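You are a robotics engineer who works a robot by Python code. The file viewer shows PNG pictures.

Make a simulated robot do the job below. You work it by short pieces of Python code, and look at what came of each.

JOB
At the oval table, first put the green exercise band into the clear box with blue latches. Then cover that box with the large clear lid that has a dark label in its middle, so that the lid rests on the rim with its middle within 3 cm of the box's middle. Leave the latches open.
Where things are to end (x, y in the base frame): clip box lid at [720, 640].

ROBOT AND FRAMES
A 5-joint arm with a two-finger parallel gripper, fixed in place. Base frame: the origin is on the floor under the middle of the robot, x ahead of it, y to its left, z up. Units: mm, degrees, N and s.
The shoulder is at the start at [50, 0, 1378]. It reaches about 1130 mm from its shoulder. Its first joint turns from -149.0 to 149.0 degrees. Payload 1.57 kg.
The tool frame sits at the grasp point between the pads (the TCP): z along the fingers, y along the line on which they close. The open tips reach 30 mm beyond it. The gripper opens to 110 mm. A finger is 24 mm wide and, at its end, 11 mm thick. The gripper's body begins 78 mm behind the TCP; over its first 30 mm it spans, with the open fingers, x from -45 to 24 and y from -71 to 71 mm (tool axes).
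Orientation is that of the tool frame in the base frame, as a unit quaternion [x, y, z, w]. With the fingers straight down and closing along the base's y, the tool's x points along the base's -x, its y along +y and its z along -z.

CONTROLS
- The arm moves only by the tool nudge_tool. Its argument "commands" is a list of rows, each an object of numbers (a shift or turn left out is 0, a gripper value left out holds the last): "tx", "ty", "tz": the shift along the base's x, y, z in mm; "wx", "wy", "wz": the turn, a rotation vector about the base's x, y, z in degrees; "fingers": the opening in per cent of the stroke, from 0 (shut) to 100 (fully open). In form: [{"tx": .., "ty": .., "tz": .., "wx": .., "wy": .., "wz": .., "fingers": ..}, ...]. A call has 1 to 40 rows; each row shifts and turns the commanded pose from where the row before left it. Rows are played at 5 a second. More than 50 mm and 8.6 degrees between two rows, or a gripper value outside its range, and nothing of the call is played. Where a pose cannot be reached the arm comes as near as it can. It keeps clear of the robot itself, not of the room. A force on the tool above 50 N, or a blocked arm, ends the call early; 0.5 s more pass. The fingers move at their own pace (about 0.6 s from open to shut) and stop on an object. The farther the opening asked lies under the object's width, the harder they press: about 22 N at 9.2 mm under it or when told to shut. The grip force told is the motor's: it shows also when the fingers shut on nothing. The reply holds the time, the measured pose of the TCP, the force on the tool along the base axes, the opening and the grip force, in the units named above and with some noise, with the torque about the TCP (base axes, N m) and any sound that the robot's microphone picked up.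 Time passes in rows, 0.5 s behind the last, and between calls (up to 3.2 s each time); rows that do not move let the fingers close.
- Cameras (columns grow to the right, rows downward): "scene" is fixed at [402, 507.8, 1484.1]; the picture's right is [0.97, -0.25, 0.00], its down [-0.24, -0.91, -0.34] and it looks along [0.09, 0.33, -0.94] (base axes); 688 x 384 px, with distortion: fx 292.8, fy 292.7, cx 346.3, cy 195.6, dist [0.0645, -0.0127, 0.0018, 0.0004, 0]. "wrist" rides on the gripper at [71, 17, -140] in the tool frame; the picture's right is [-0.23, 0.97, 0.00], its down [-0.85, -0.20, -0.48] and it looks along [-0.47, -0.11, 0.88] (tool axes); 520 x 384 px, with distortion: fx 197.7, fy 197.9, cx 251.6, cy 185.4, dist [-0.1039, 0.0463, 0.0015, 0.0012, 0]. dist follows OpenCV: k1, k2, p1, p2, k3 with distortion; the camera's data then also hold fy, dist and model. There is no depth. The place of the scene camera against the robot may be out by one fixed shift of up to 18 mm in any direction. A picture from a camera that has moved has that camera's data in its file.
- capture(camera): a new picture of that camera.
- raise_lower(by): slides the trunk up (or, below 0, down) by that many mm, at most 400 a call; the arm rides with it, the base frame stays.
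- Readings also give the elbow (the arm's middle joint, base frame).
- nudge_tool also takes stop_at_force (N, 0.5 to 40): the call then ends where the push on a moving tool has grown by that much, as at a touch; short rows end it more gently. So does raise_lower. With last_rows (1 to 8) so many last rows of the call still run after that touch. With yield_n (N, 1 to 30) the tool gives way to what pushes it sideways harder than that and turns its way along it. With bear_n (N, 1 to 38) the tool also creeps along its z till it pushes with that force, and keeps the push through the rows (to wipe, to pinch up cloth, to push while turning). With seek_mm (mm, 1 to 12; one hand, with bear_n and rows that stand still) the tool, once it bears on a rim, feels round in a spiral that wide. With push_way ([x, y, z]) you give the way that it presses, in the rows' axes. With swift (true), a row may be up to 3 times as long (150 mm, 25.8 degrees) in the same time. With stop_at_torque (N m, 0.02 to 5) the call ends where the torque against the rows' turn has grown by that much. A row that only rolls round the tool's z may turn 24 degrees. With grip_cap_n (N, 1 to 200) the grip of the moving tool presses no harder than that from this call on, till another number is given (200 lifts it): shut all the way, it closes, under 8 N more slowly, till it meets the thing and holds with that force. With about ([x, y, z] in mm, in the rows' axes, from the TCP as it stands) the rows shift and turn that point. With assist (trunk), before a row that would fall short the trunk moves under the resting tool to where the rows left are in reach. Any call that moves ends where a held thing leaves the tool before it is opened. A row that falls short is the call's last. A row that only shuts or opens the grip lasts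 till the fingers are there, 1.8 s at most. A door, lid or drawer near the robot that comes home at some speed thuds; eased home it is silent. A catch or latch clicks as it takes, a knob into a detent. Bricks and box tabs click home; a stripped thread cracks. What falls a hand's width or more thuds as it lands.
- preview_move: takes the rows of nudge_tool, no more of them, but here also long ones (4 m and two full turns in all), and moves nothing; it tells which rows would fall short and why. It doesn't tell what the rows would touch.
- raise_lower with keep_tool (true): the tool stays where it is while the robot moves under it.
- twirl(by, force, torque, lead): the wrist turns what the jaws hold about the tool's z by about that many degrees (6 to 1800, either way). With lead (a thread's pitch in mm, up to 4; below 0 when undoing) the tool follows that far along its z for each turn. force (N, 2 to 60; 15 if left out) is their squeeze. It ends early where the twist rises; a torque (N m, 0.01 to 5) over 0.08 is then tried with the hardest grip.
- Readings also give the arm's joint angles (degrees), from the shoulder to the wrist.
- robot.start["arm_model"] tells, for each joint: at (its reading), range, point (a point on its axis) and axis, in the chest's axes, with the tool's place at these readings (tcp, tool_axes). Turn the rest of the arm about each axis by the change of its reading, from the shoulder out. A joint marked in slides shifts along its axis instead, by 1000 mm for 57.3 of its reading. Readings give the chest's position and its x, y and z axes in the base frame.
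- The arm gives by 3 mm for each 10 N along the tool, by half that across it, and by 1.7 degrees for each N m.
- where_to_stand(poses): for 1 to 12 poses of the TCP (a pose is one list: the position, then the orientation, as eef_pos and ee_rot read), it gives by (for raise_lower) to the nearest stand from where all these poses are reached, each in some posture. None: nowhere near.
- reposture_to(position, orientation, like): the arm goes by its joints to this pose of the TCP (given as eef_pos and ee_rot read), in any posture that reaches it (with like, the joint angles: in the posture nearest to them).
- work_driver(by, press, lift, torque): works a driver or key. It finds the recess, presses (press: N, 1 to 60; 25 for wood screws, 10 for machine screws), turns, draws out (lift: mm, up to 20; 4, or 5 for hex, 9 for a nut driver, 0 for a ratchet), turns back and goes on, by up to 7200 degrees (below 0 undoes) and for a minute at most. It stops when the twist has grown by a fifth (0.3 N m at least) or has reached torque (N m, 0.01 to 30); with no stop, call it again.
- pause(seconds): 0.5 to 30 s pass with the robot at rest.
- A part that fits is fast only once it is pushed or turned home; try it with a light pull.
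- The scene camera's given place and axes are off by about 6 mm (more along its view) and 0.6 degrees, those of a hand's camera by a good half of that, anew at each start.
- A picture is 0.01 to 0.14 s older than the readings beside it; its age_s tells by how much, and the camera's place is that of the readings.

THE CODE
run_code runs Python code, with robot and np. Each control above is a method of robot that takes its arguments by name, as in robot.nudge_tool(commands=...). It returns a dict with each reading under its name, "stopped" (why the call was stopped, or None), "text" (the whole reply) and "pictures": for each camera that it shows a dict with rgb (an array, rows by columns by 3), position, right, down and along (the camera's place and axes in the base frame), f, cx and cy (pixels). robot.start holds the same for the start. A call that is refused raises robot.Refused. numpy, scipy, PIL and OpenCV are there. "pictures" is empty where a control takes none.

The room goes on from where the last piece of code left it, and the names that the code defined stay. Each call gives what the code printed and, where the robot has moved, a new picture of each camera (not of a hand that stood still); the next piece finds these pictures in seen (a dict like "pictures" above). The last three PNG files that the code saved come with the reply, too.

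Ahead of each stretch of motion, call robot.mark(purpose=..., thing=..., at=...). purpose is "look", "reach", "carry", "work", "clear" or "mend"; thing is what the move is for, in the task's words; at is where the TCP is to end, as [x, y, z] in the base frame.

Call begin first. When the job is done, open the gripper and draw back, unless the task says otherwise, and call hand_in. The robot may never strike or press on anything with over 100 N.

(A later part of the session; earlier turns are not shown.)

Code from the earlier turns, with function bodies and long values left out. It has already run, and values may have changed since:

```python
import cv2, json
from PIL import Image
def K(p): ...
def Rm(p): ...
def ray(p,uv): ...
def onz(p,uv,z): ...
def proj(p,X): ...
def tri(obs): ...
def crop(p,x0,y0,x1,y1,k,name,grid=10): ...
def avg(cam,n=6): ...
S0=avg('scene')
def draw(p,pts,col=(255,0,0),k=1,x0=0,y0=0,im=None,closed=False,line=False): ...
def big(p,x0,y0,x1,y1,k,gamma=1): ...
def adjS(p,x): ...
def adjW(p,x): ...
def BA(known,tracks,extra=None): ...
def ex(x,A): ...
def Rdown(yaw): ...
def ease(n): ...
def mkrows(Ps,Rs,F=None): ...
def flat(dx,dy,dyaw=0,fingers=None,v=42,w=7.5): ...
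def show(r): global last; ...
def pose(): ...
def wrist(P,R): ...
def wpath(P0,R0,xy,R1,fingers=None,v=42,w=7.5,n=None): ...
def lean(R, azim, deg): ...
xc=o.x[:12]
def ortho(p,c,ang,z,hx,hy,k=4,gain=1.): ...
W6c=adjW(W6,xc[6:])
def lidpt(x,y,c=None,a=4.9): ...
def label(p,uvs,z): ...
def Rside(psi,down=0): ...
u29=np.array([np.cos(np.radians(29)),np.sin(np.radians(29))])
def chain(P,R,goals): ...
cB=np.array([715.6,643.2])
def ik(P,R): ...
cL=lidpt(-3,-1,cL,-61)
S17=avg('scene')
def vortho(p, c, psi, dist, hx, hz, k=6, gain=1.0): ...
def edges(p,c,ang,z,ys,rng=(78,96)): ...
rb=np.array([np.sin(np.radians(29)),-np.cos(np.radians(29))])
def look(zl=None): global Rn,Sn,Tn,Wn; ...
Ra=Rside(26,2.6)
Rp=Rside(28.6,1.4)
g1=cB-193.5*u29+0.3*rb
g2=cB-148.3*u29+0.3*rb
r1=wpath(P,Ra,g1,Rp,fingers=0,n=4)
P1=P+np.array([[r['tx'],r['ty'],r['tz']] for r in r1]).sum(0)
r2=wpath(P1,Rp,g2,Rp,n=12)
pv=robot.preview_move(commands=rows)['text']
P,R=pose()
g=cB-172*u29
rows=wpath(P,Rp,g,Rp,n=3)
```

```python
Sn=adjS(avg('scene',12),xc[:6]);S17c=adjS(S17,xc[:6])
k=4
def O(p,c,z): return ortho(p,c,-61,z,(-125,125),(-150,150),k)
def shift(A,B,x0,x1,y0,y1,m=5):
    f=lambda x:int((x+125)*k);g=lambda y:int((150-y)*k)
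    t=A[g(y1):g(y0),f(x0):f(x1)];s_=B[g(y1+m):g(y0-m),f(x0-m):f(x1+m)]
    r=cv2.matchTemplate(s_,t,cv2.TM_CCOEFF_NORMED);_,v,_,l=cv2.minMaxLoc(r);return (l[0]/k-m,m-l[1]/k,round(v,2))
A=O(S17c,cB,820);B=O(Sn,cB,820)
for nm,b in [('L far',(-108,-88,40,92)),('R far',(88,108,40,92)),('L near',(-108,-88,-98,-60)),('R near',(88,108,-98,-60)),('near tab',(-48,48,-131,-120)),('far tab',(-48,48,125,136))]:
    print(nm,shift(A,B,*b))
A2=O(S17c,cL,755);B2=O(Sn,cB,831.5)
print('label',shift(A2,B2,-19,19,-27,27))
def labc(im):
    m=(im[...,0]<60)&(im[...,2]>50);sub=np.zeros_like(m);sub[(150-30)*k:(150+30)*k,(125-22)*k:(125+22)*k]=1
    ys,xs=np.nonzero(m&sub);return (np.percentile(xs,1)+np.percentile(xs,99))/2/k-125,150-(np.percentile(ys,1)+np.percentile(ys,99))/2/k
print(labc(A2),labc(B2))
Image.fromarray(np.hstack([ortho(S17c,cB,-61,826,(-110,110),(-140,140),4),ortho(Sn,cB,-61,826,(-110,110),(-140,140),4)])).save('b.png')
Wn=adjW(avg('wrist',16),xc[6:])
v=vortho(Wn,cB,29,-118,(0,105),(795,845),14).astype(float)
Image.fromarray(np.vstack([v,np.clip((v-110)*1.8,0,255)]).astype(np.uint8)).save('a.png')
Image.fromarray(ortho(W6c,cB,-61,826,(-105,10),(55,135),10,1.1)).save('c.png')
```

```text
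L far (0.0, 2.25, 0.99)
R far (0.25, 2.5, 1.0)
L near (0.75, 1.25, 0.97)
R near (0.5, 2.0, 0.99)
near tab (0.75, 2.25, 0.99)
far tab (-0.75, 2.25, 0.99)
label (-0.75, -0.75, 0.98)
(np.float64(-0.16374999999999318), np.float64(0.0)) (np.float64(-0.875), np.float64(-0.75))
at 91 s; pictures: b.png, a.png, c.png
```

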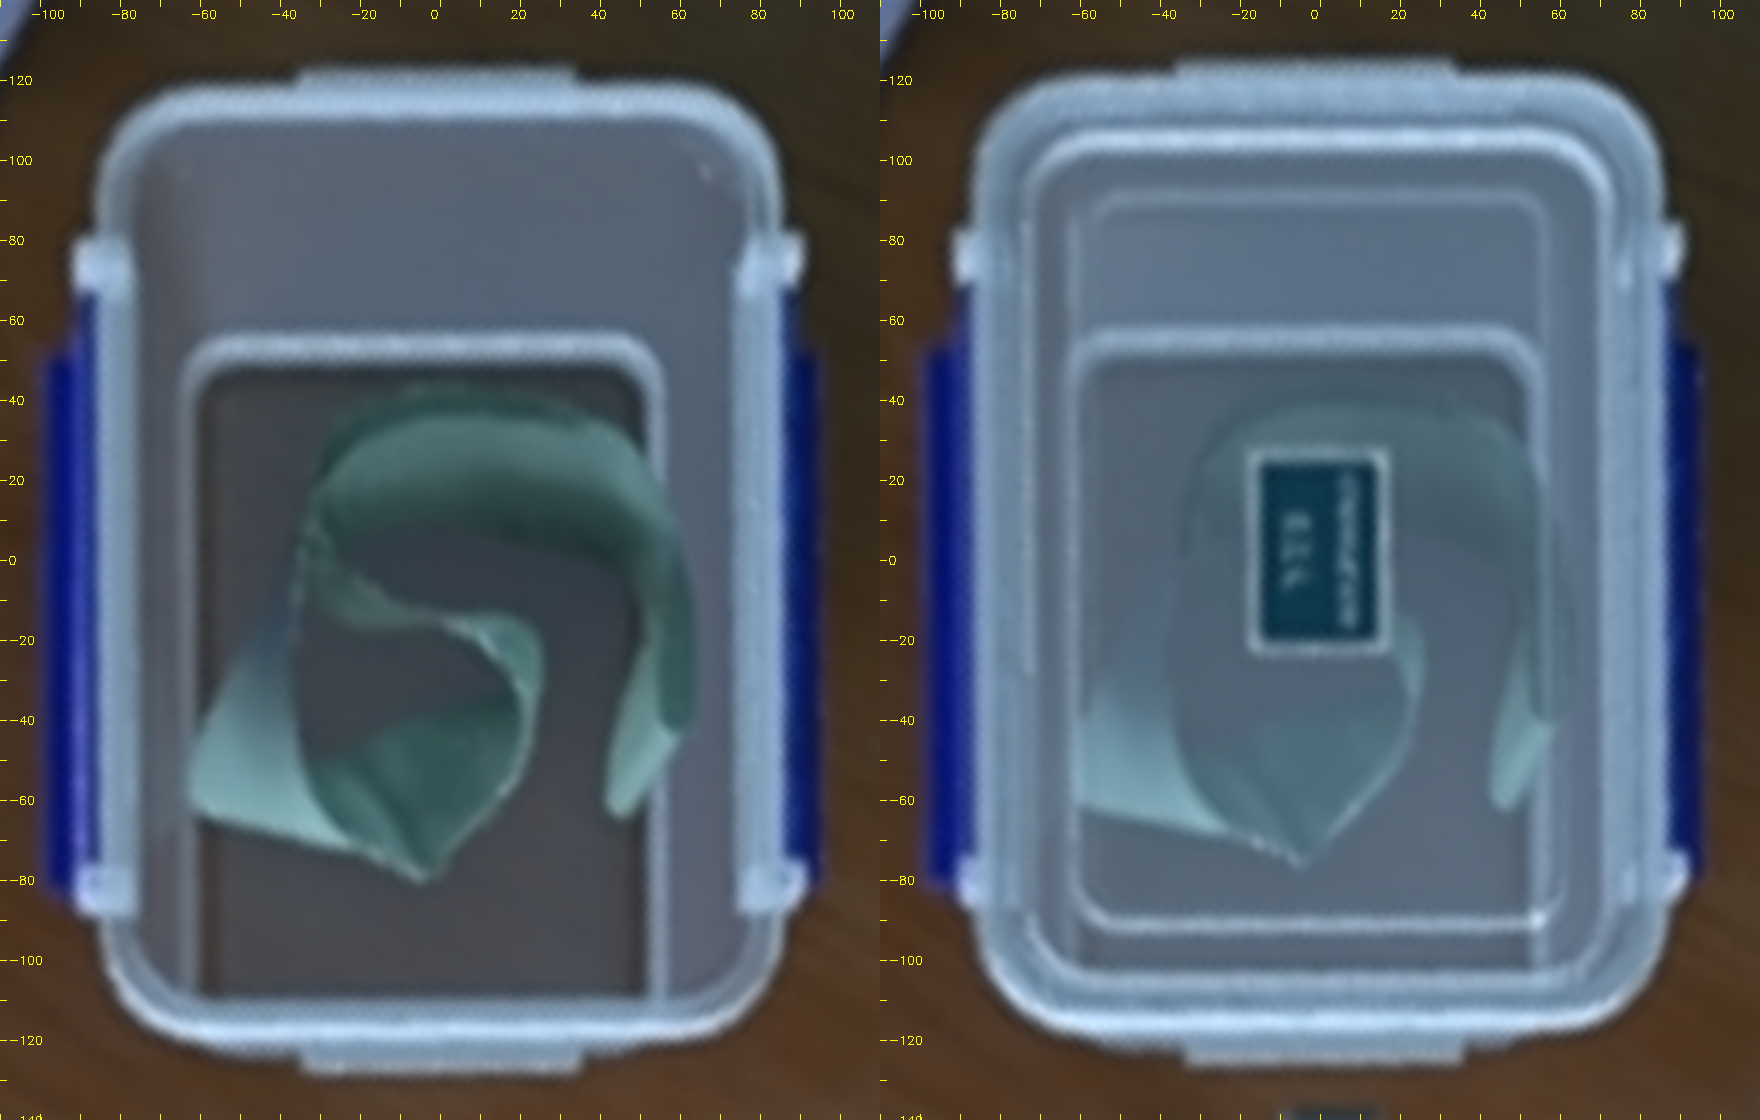

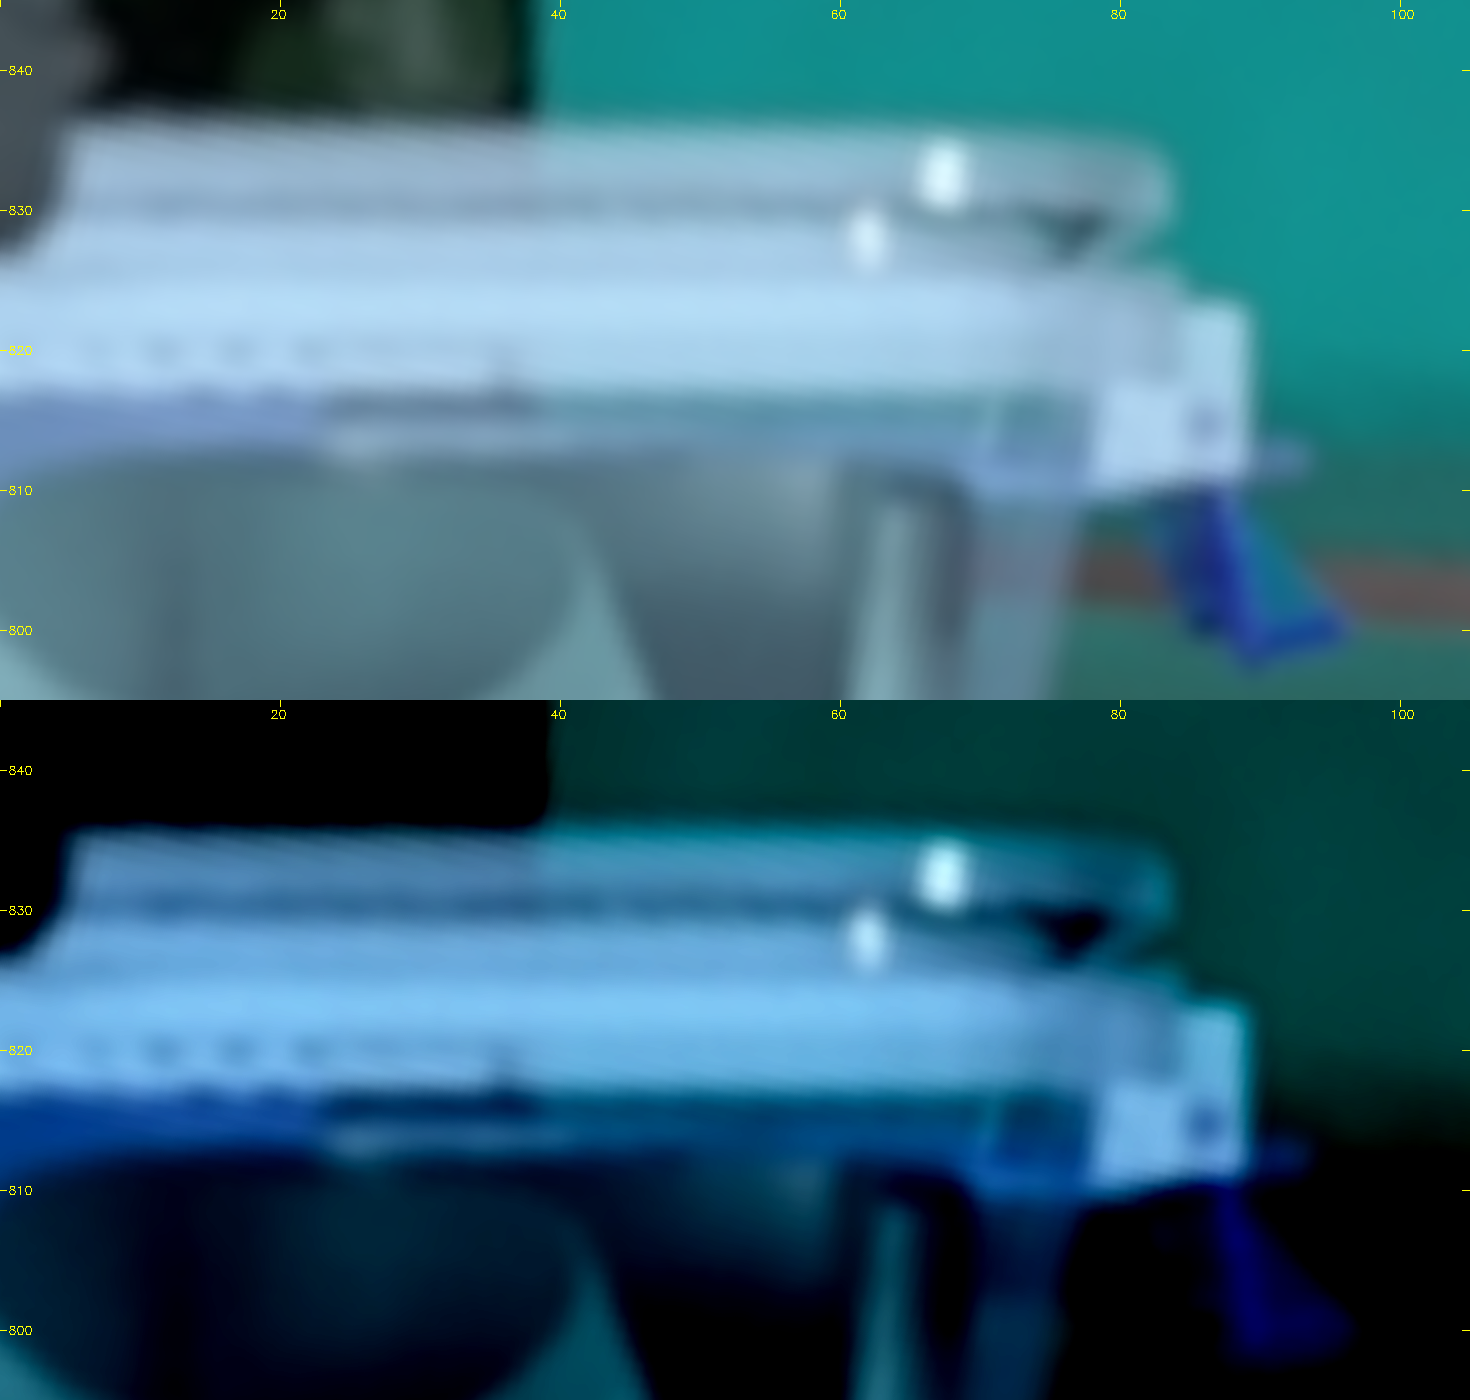

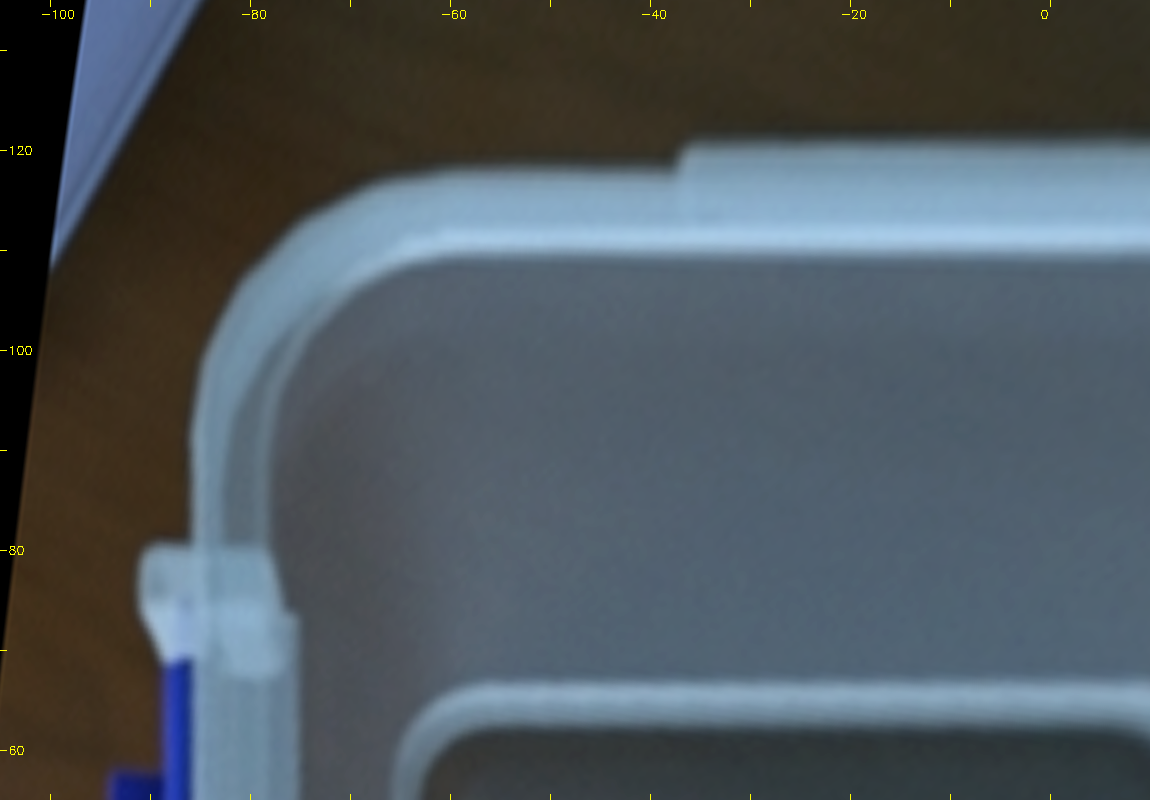

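```python
P,R=pose()
Pc=np.array([*(cB-172*u29+0.5*rb),P[2]])
rows=chain(Pc,Rp,[(cB-150*u29+.5*rb,Rside(28.6,1.75),4),(cB-143.7*u29+1.5*rb,Rside(28.6,1.0),3),(cB-143.2*u29+1.5*rb,Rside(28.6,1.8),2)])
pv=robot.preview_move(commands=rows)['text'];print(pv)
g=cB-143.2*u29+1.5*rb
if 'every row' in pv:
    robot.mark(purpose='work',thing='large clear lid',at=[g[0],g[1],838])
    show(robot.nudge_tool(commands=rows,stop_at_force=6))
look(826)
B=O(Sn,cB,820)
for nm,b in [('L far',(-108,-88,40,92)),('R far',(88,108,40,92)),('R near',(88,108,-98,-60)),('far tab',(-48,48,125,136))]:
    print(nm,shift(A,B,*b,m=10))
print(labc(O(Sn,cB,831.5)),labc(O(Sn,cB,829.5)))
```

```text
end [584.6 570.  837.9] wrist radial 560.7 rows 4
end [590.6 572.2 841.1] wrist radial 565.9 rows 3
end [591.1 572.5 837.7] wrist radial 566.5 rows 2
every row is in reach
t: 93.6
eef_pos: [591.4, 571.5, 837.9]
ee_rot: [0.615, -0.364, 0.356, -0.602]
wrist_force: [0.0, -0.8, 0.7]
torque: [-0.03, -0.01, 0.04]
grip_width: 0.3
gripper_force: 15.2
joint angles: [-54.1, 0.0, 0.0, 2.6, -87.0, -25.4, -2.6]
elbow: [320.5, 378.6, 843.9]
joints allow a turn about the tool's z of: [170.0, -170.0]
trunk travel left (down, up): [-340.0, 630.0]
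chest position: [-0.6, -0.4, 844.6]
chest axes: [[1.0, 0.0, 0.0001], [0.0, 1.0, 0.0], [-0.0001, 0.0, 1.0]]
stopped in row 9: the force on the tool changed by as much as was asked; the commanded pose now lies on the row's line, as far along as the tool got
tcp in box frame 2.5 -143.4 837.9 cam 75.6 -287.1 824.6059661704574
L far (0.0, 2.25, 0.99)
R far (0.25, 2.5, 0.99)
R near (0.5, 2.25, 0.99)
far tab (0.0, 3.0, 0.85)
(np.float64(-0.625), np.float64(2.125)) (np.float64(-0.375), np.float64(3.125))
at 94 s; pictures: scene, wrist, a.png, b.png
```

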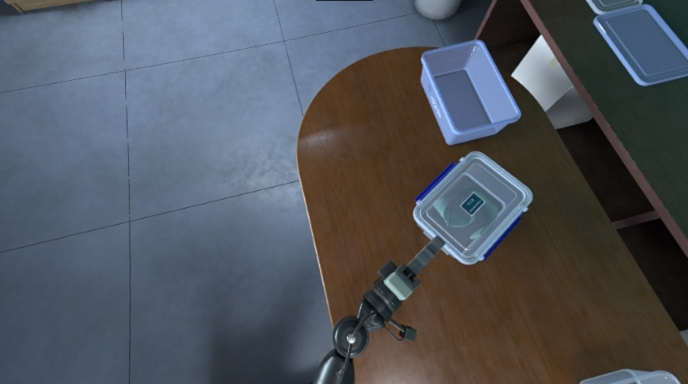

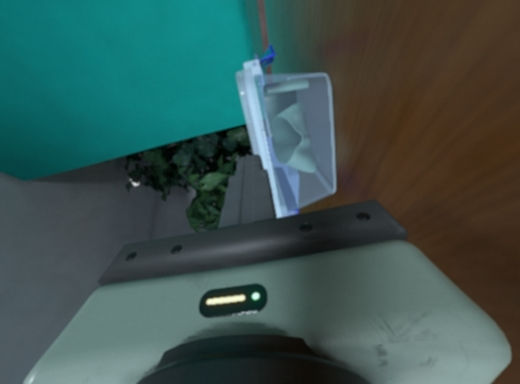

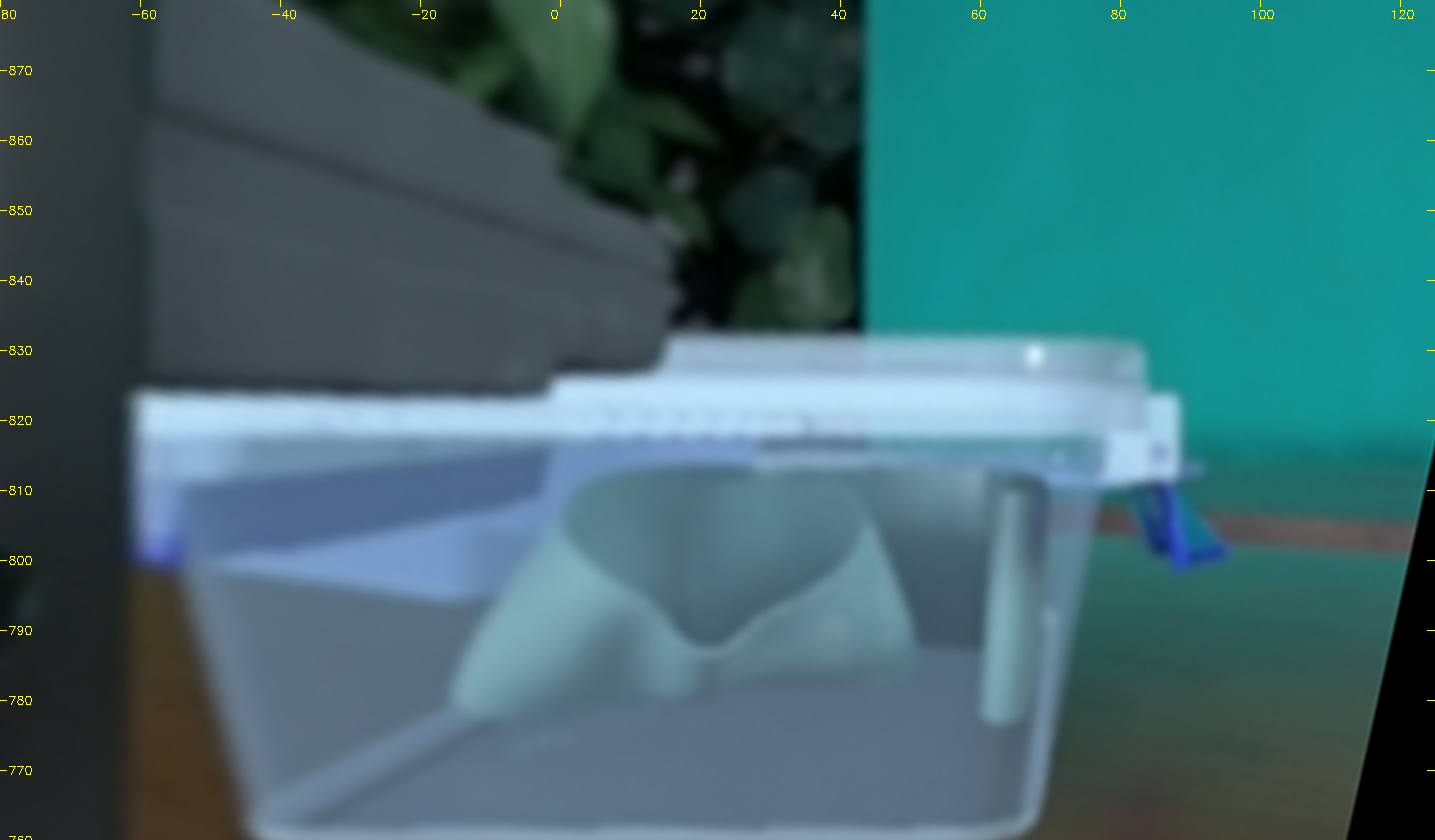

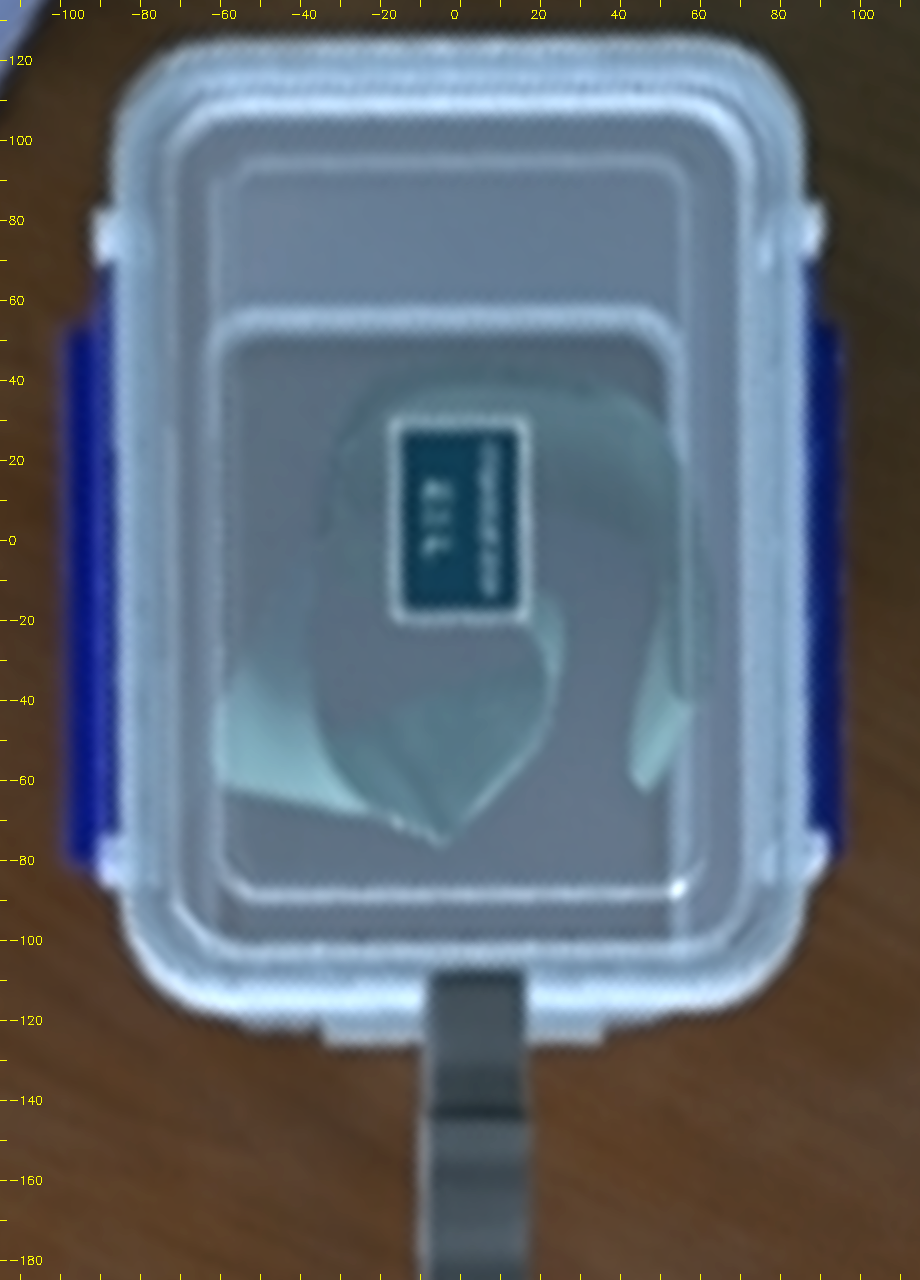

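```python
P,R=pose();g=cB-191*u29+1.5*rb
rows=wpath(P,R,g,Rside(27.5,0),n=4);rows[3]['fingers']=100
pv=robot.preview_move(commands=rows)['text'];print(pv)
if 'every row' in pv:
    robot.mark(purpose='clear',thing='large clear lid',at=[g[0],g[1],965])
    show(robot.nudge_tool(commands=rows))
    look(826)
    Image.open('a.png').save('c.png')
    show(robot.raise_lower(by=120))
look(826)
crop(Wn,230,0,450,220,5,'a.png',0)
lx,ly=labc(O(Sn,cB,829.5));print(lx,ly,lidpt(lx,ly,cB,-61))
print('blue box / shelf change',np.abs(Sn['rgb'][0:146,415:688].astype(float)-S0['rgb'][0:146,415:688]).mean())
```

```text
end [549.3 549.3 843. ] wrist radial 525.6 rows 4
every row is in reach
t: 95.2
eef_pos: [548.5, 550.1, 842.8]
ee_rot: [0.604, -0.368, 0.368, -0.603]
wrist_force: [-0.9, -0.3, -0.3]
torque: [0.01, -0.01, -0.01]
grip_width: 109.9
gripper_force: 0.1
joint angles: [-56.9, 0.0, 0.0, 0.3, -89.8, -29.6, -0.2]
elbow: [281.6, 355.9, 841.9]
joints allow a turn about the tool's z of: [170.0, -170.0]
trunk travel left (down, up): [-340.0, 630.0]
chest position: [-0.6, -0.3, 844.6]
chest axes: [[1.0, 0.0, 0.0], [0.0, 1.0, -0.0001], [0.0, 0.0001, 1.0]]
tcp in box frame 0.4 -191.3 842.8 cam 71.7 -336.2 826.5573114884651
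t: 97.1
eef_pos: [548.2, 549.7, 963.3]
ee_rot: [0.605, -0.368, 0.367, -0.603]
wrist_force: [0.3, -0.5, -0.6]
torque: [0.01, 0.02, -0.02]
grip_width: 109.9
gripper_force: 0.0
joint angles: [-56.9, 0.0, 0.0, 0.3, -89.6, -29.6, -0.3]
elbow: [280.7, 357.0, 965.2]
trunk travel left (down, up): [-460.0, 510.0]
chest position: [-1.4, 0.2, 964.5]
chest axes: [[1.0, 0.0, 0.0], [0.0, 1.0, 0.0], [0.0, 0.0, 1.0]]
tcp in box frame 0.6 -191.7 963.3 cam 71.4 -336.4 947.6650311002007
-0.375 3.125 [718.2 645. ]
blue box / shelf change 0.4069530165420576
at 97 s; pictures: scene, wrist, c.png, b.png, a.png
```

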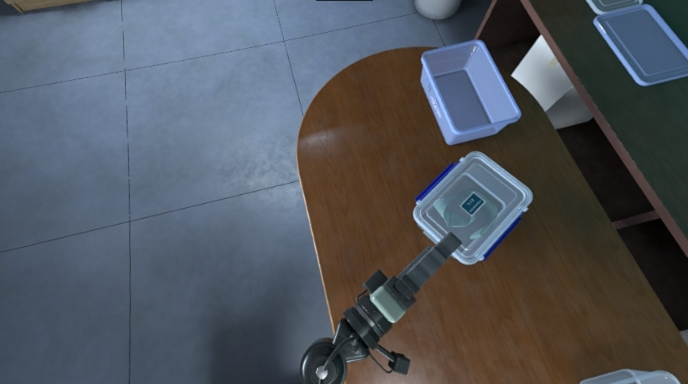

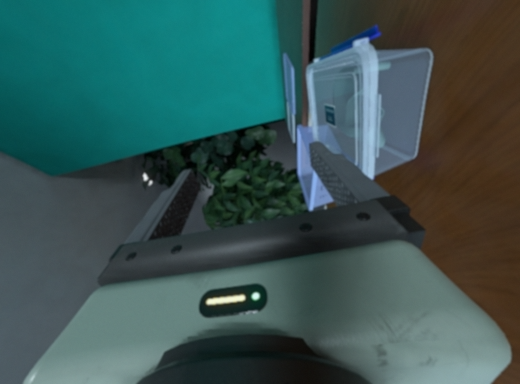

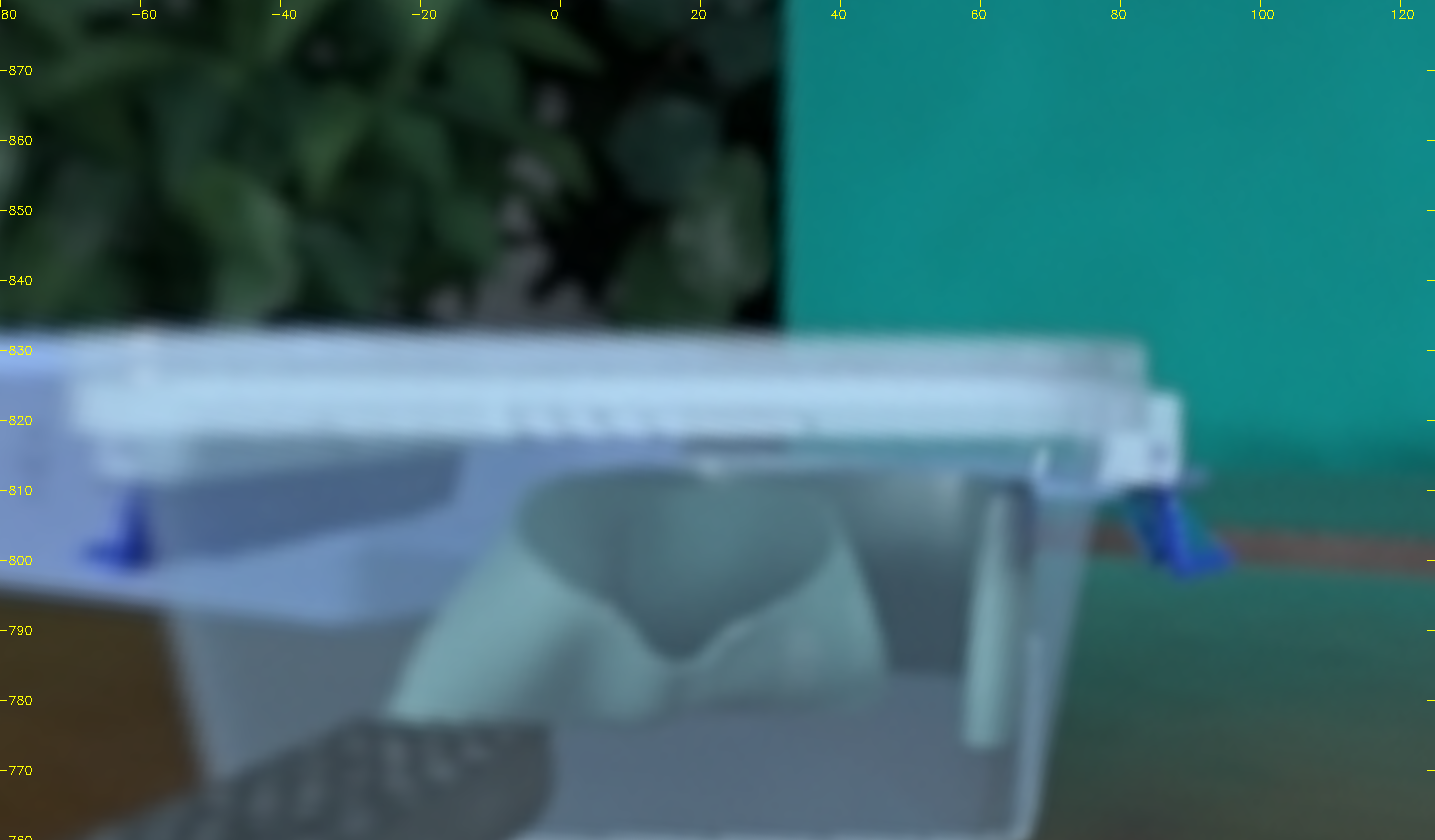

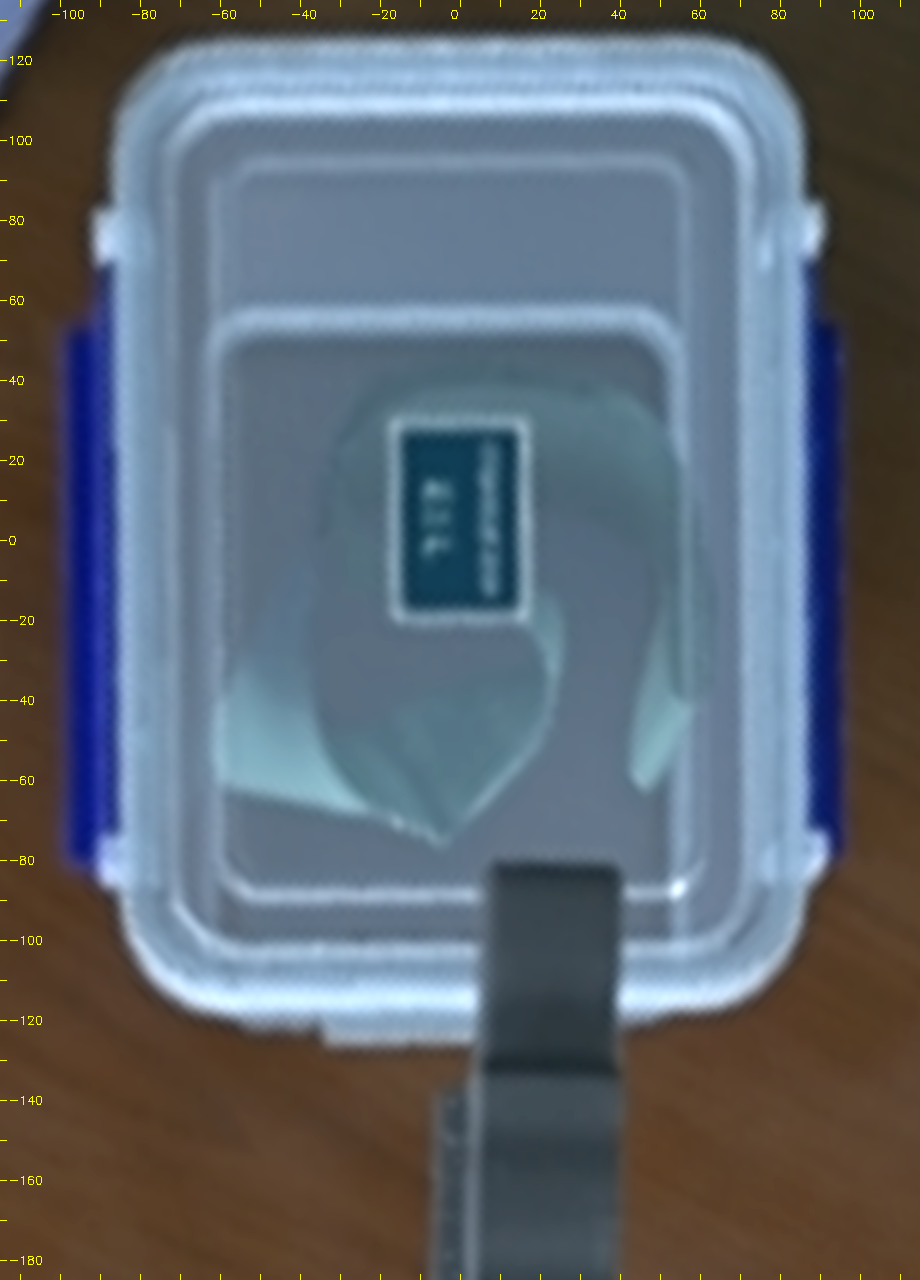

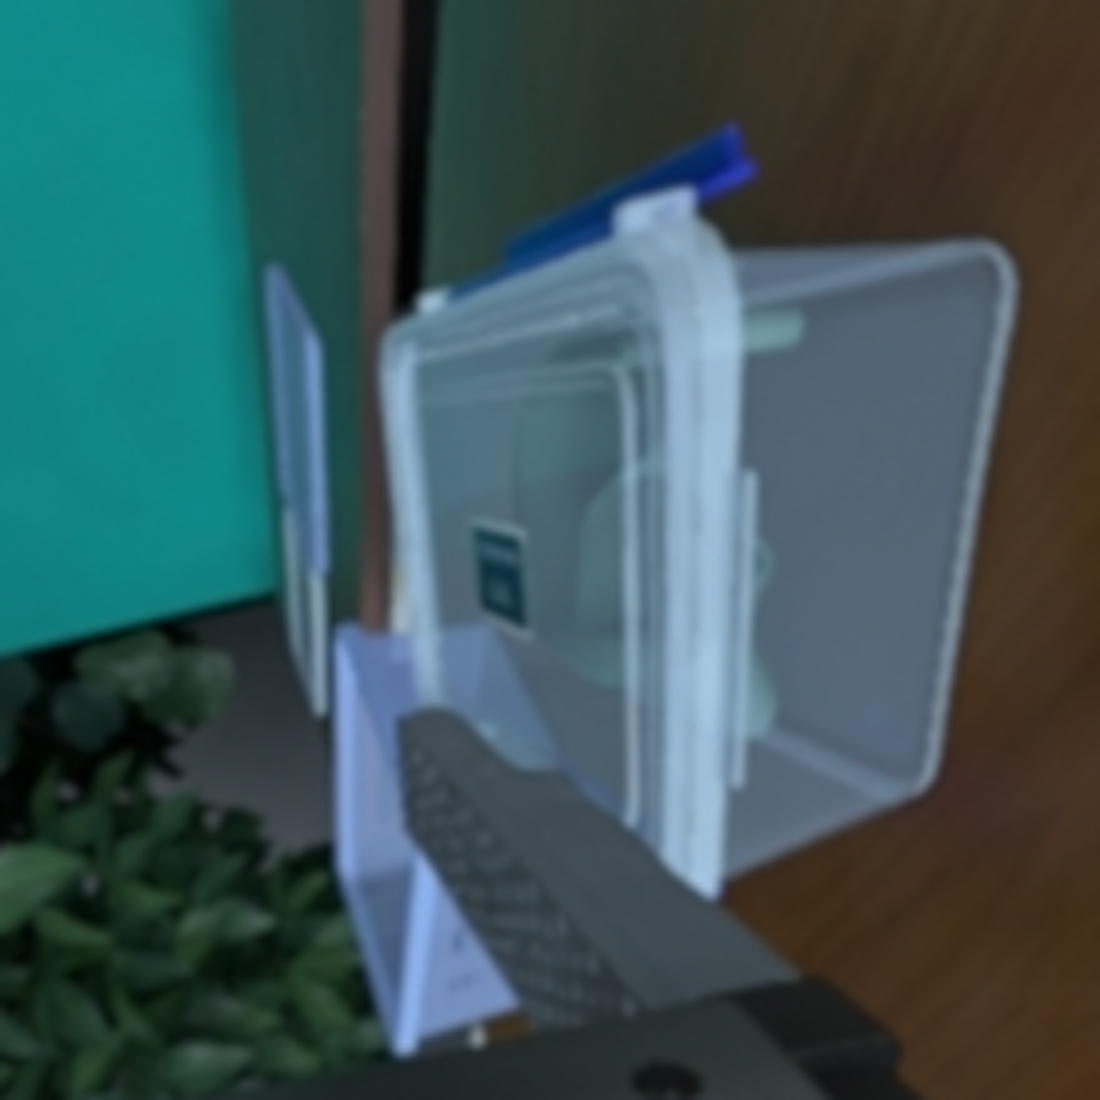

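Request:
hand_in()

```text
Handed in.
```

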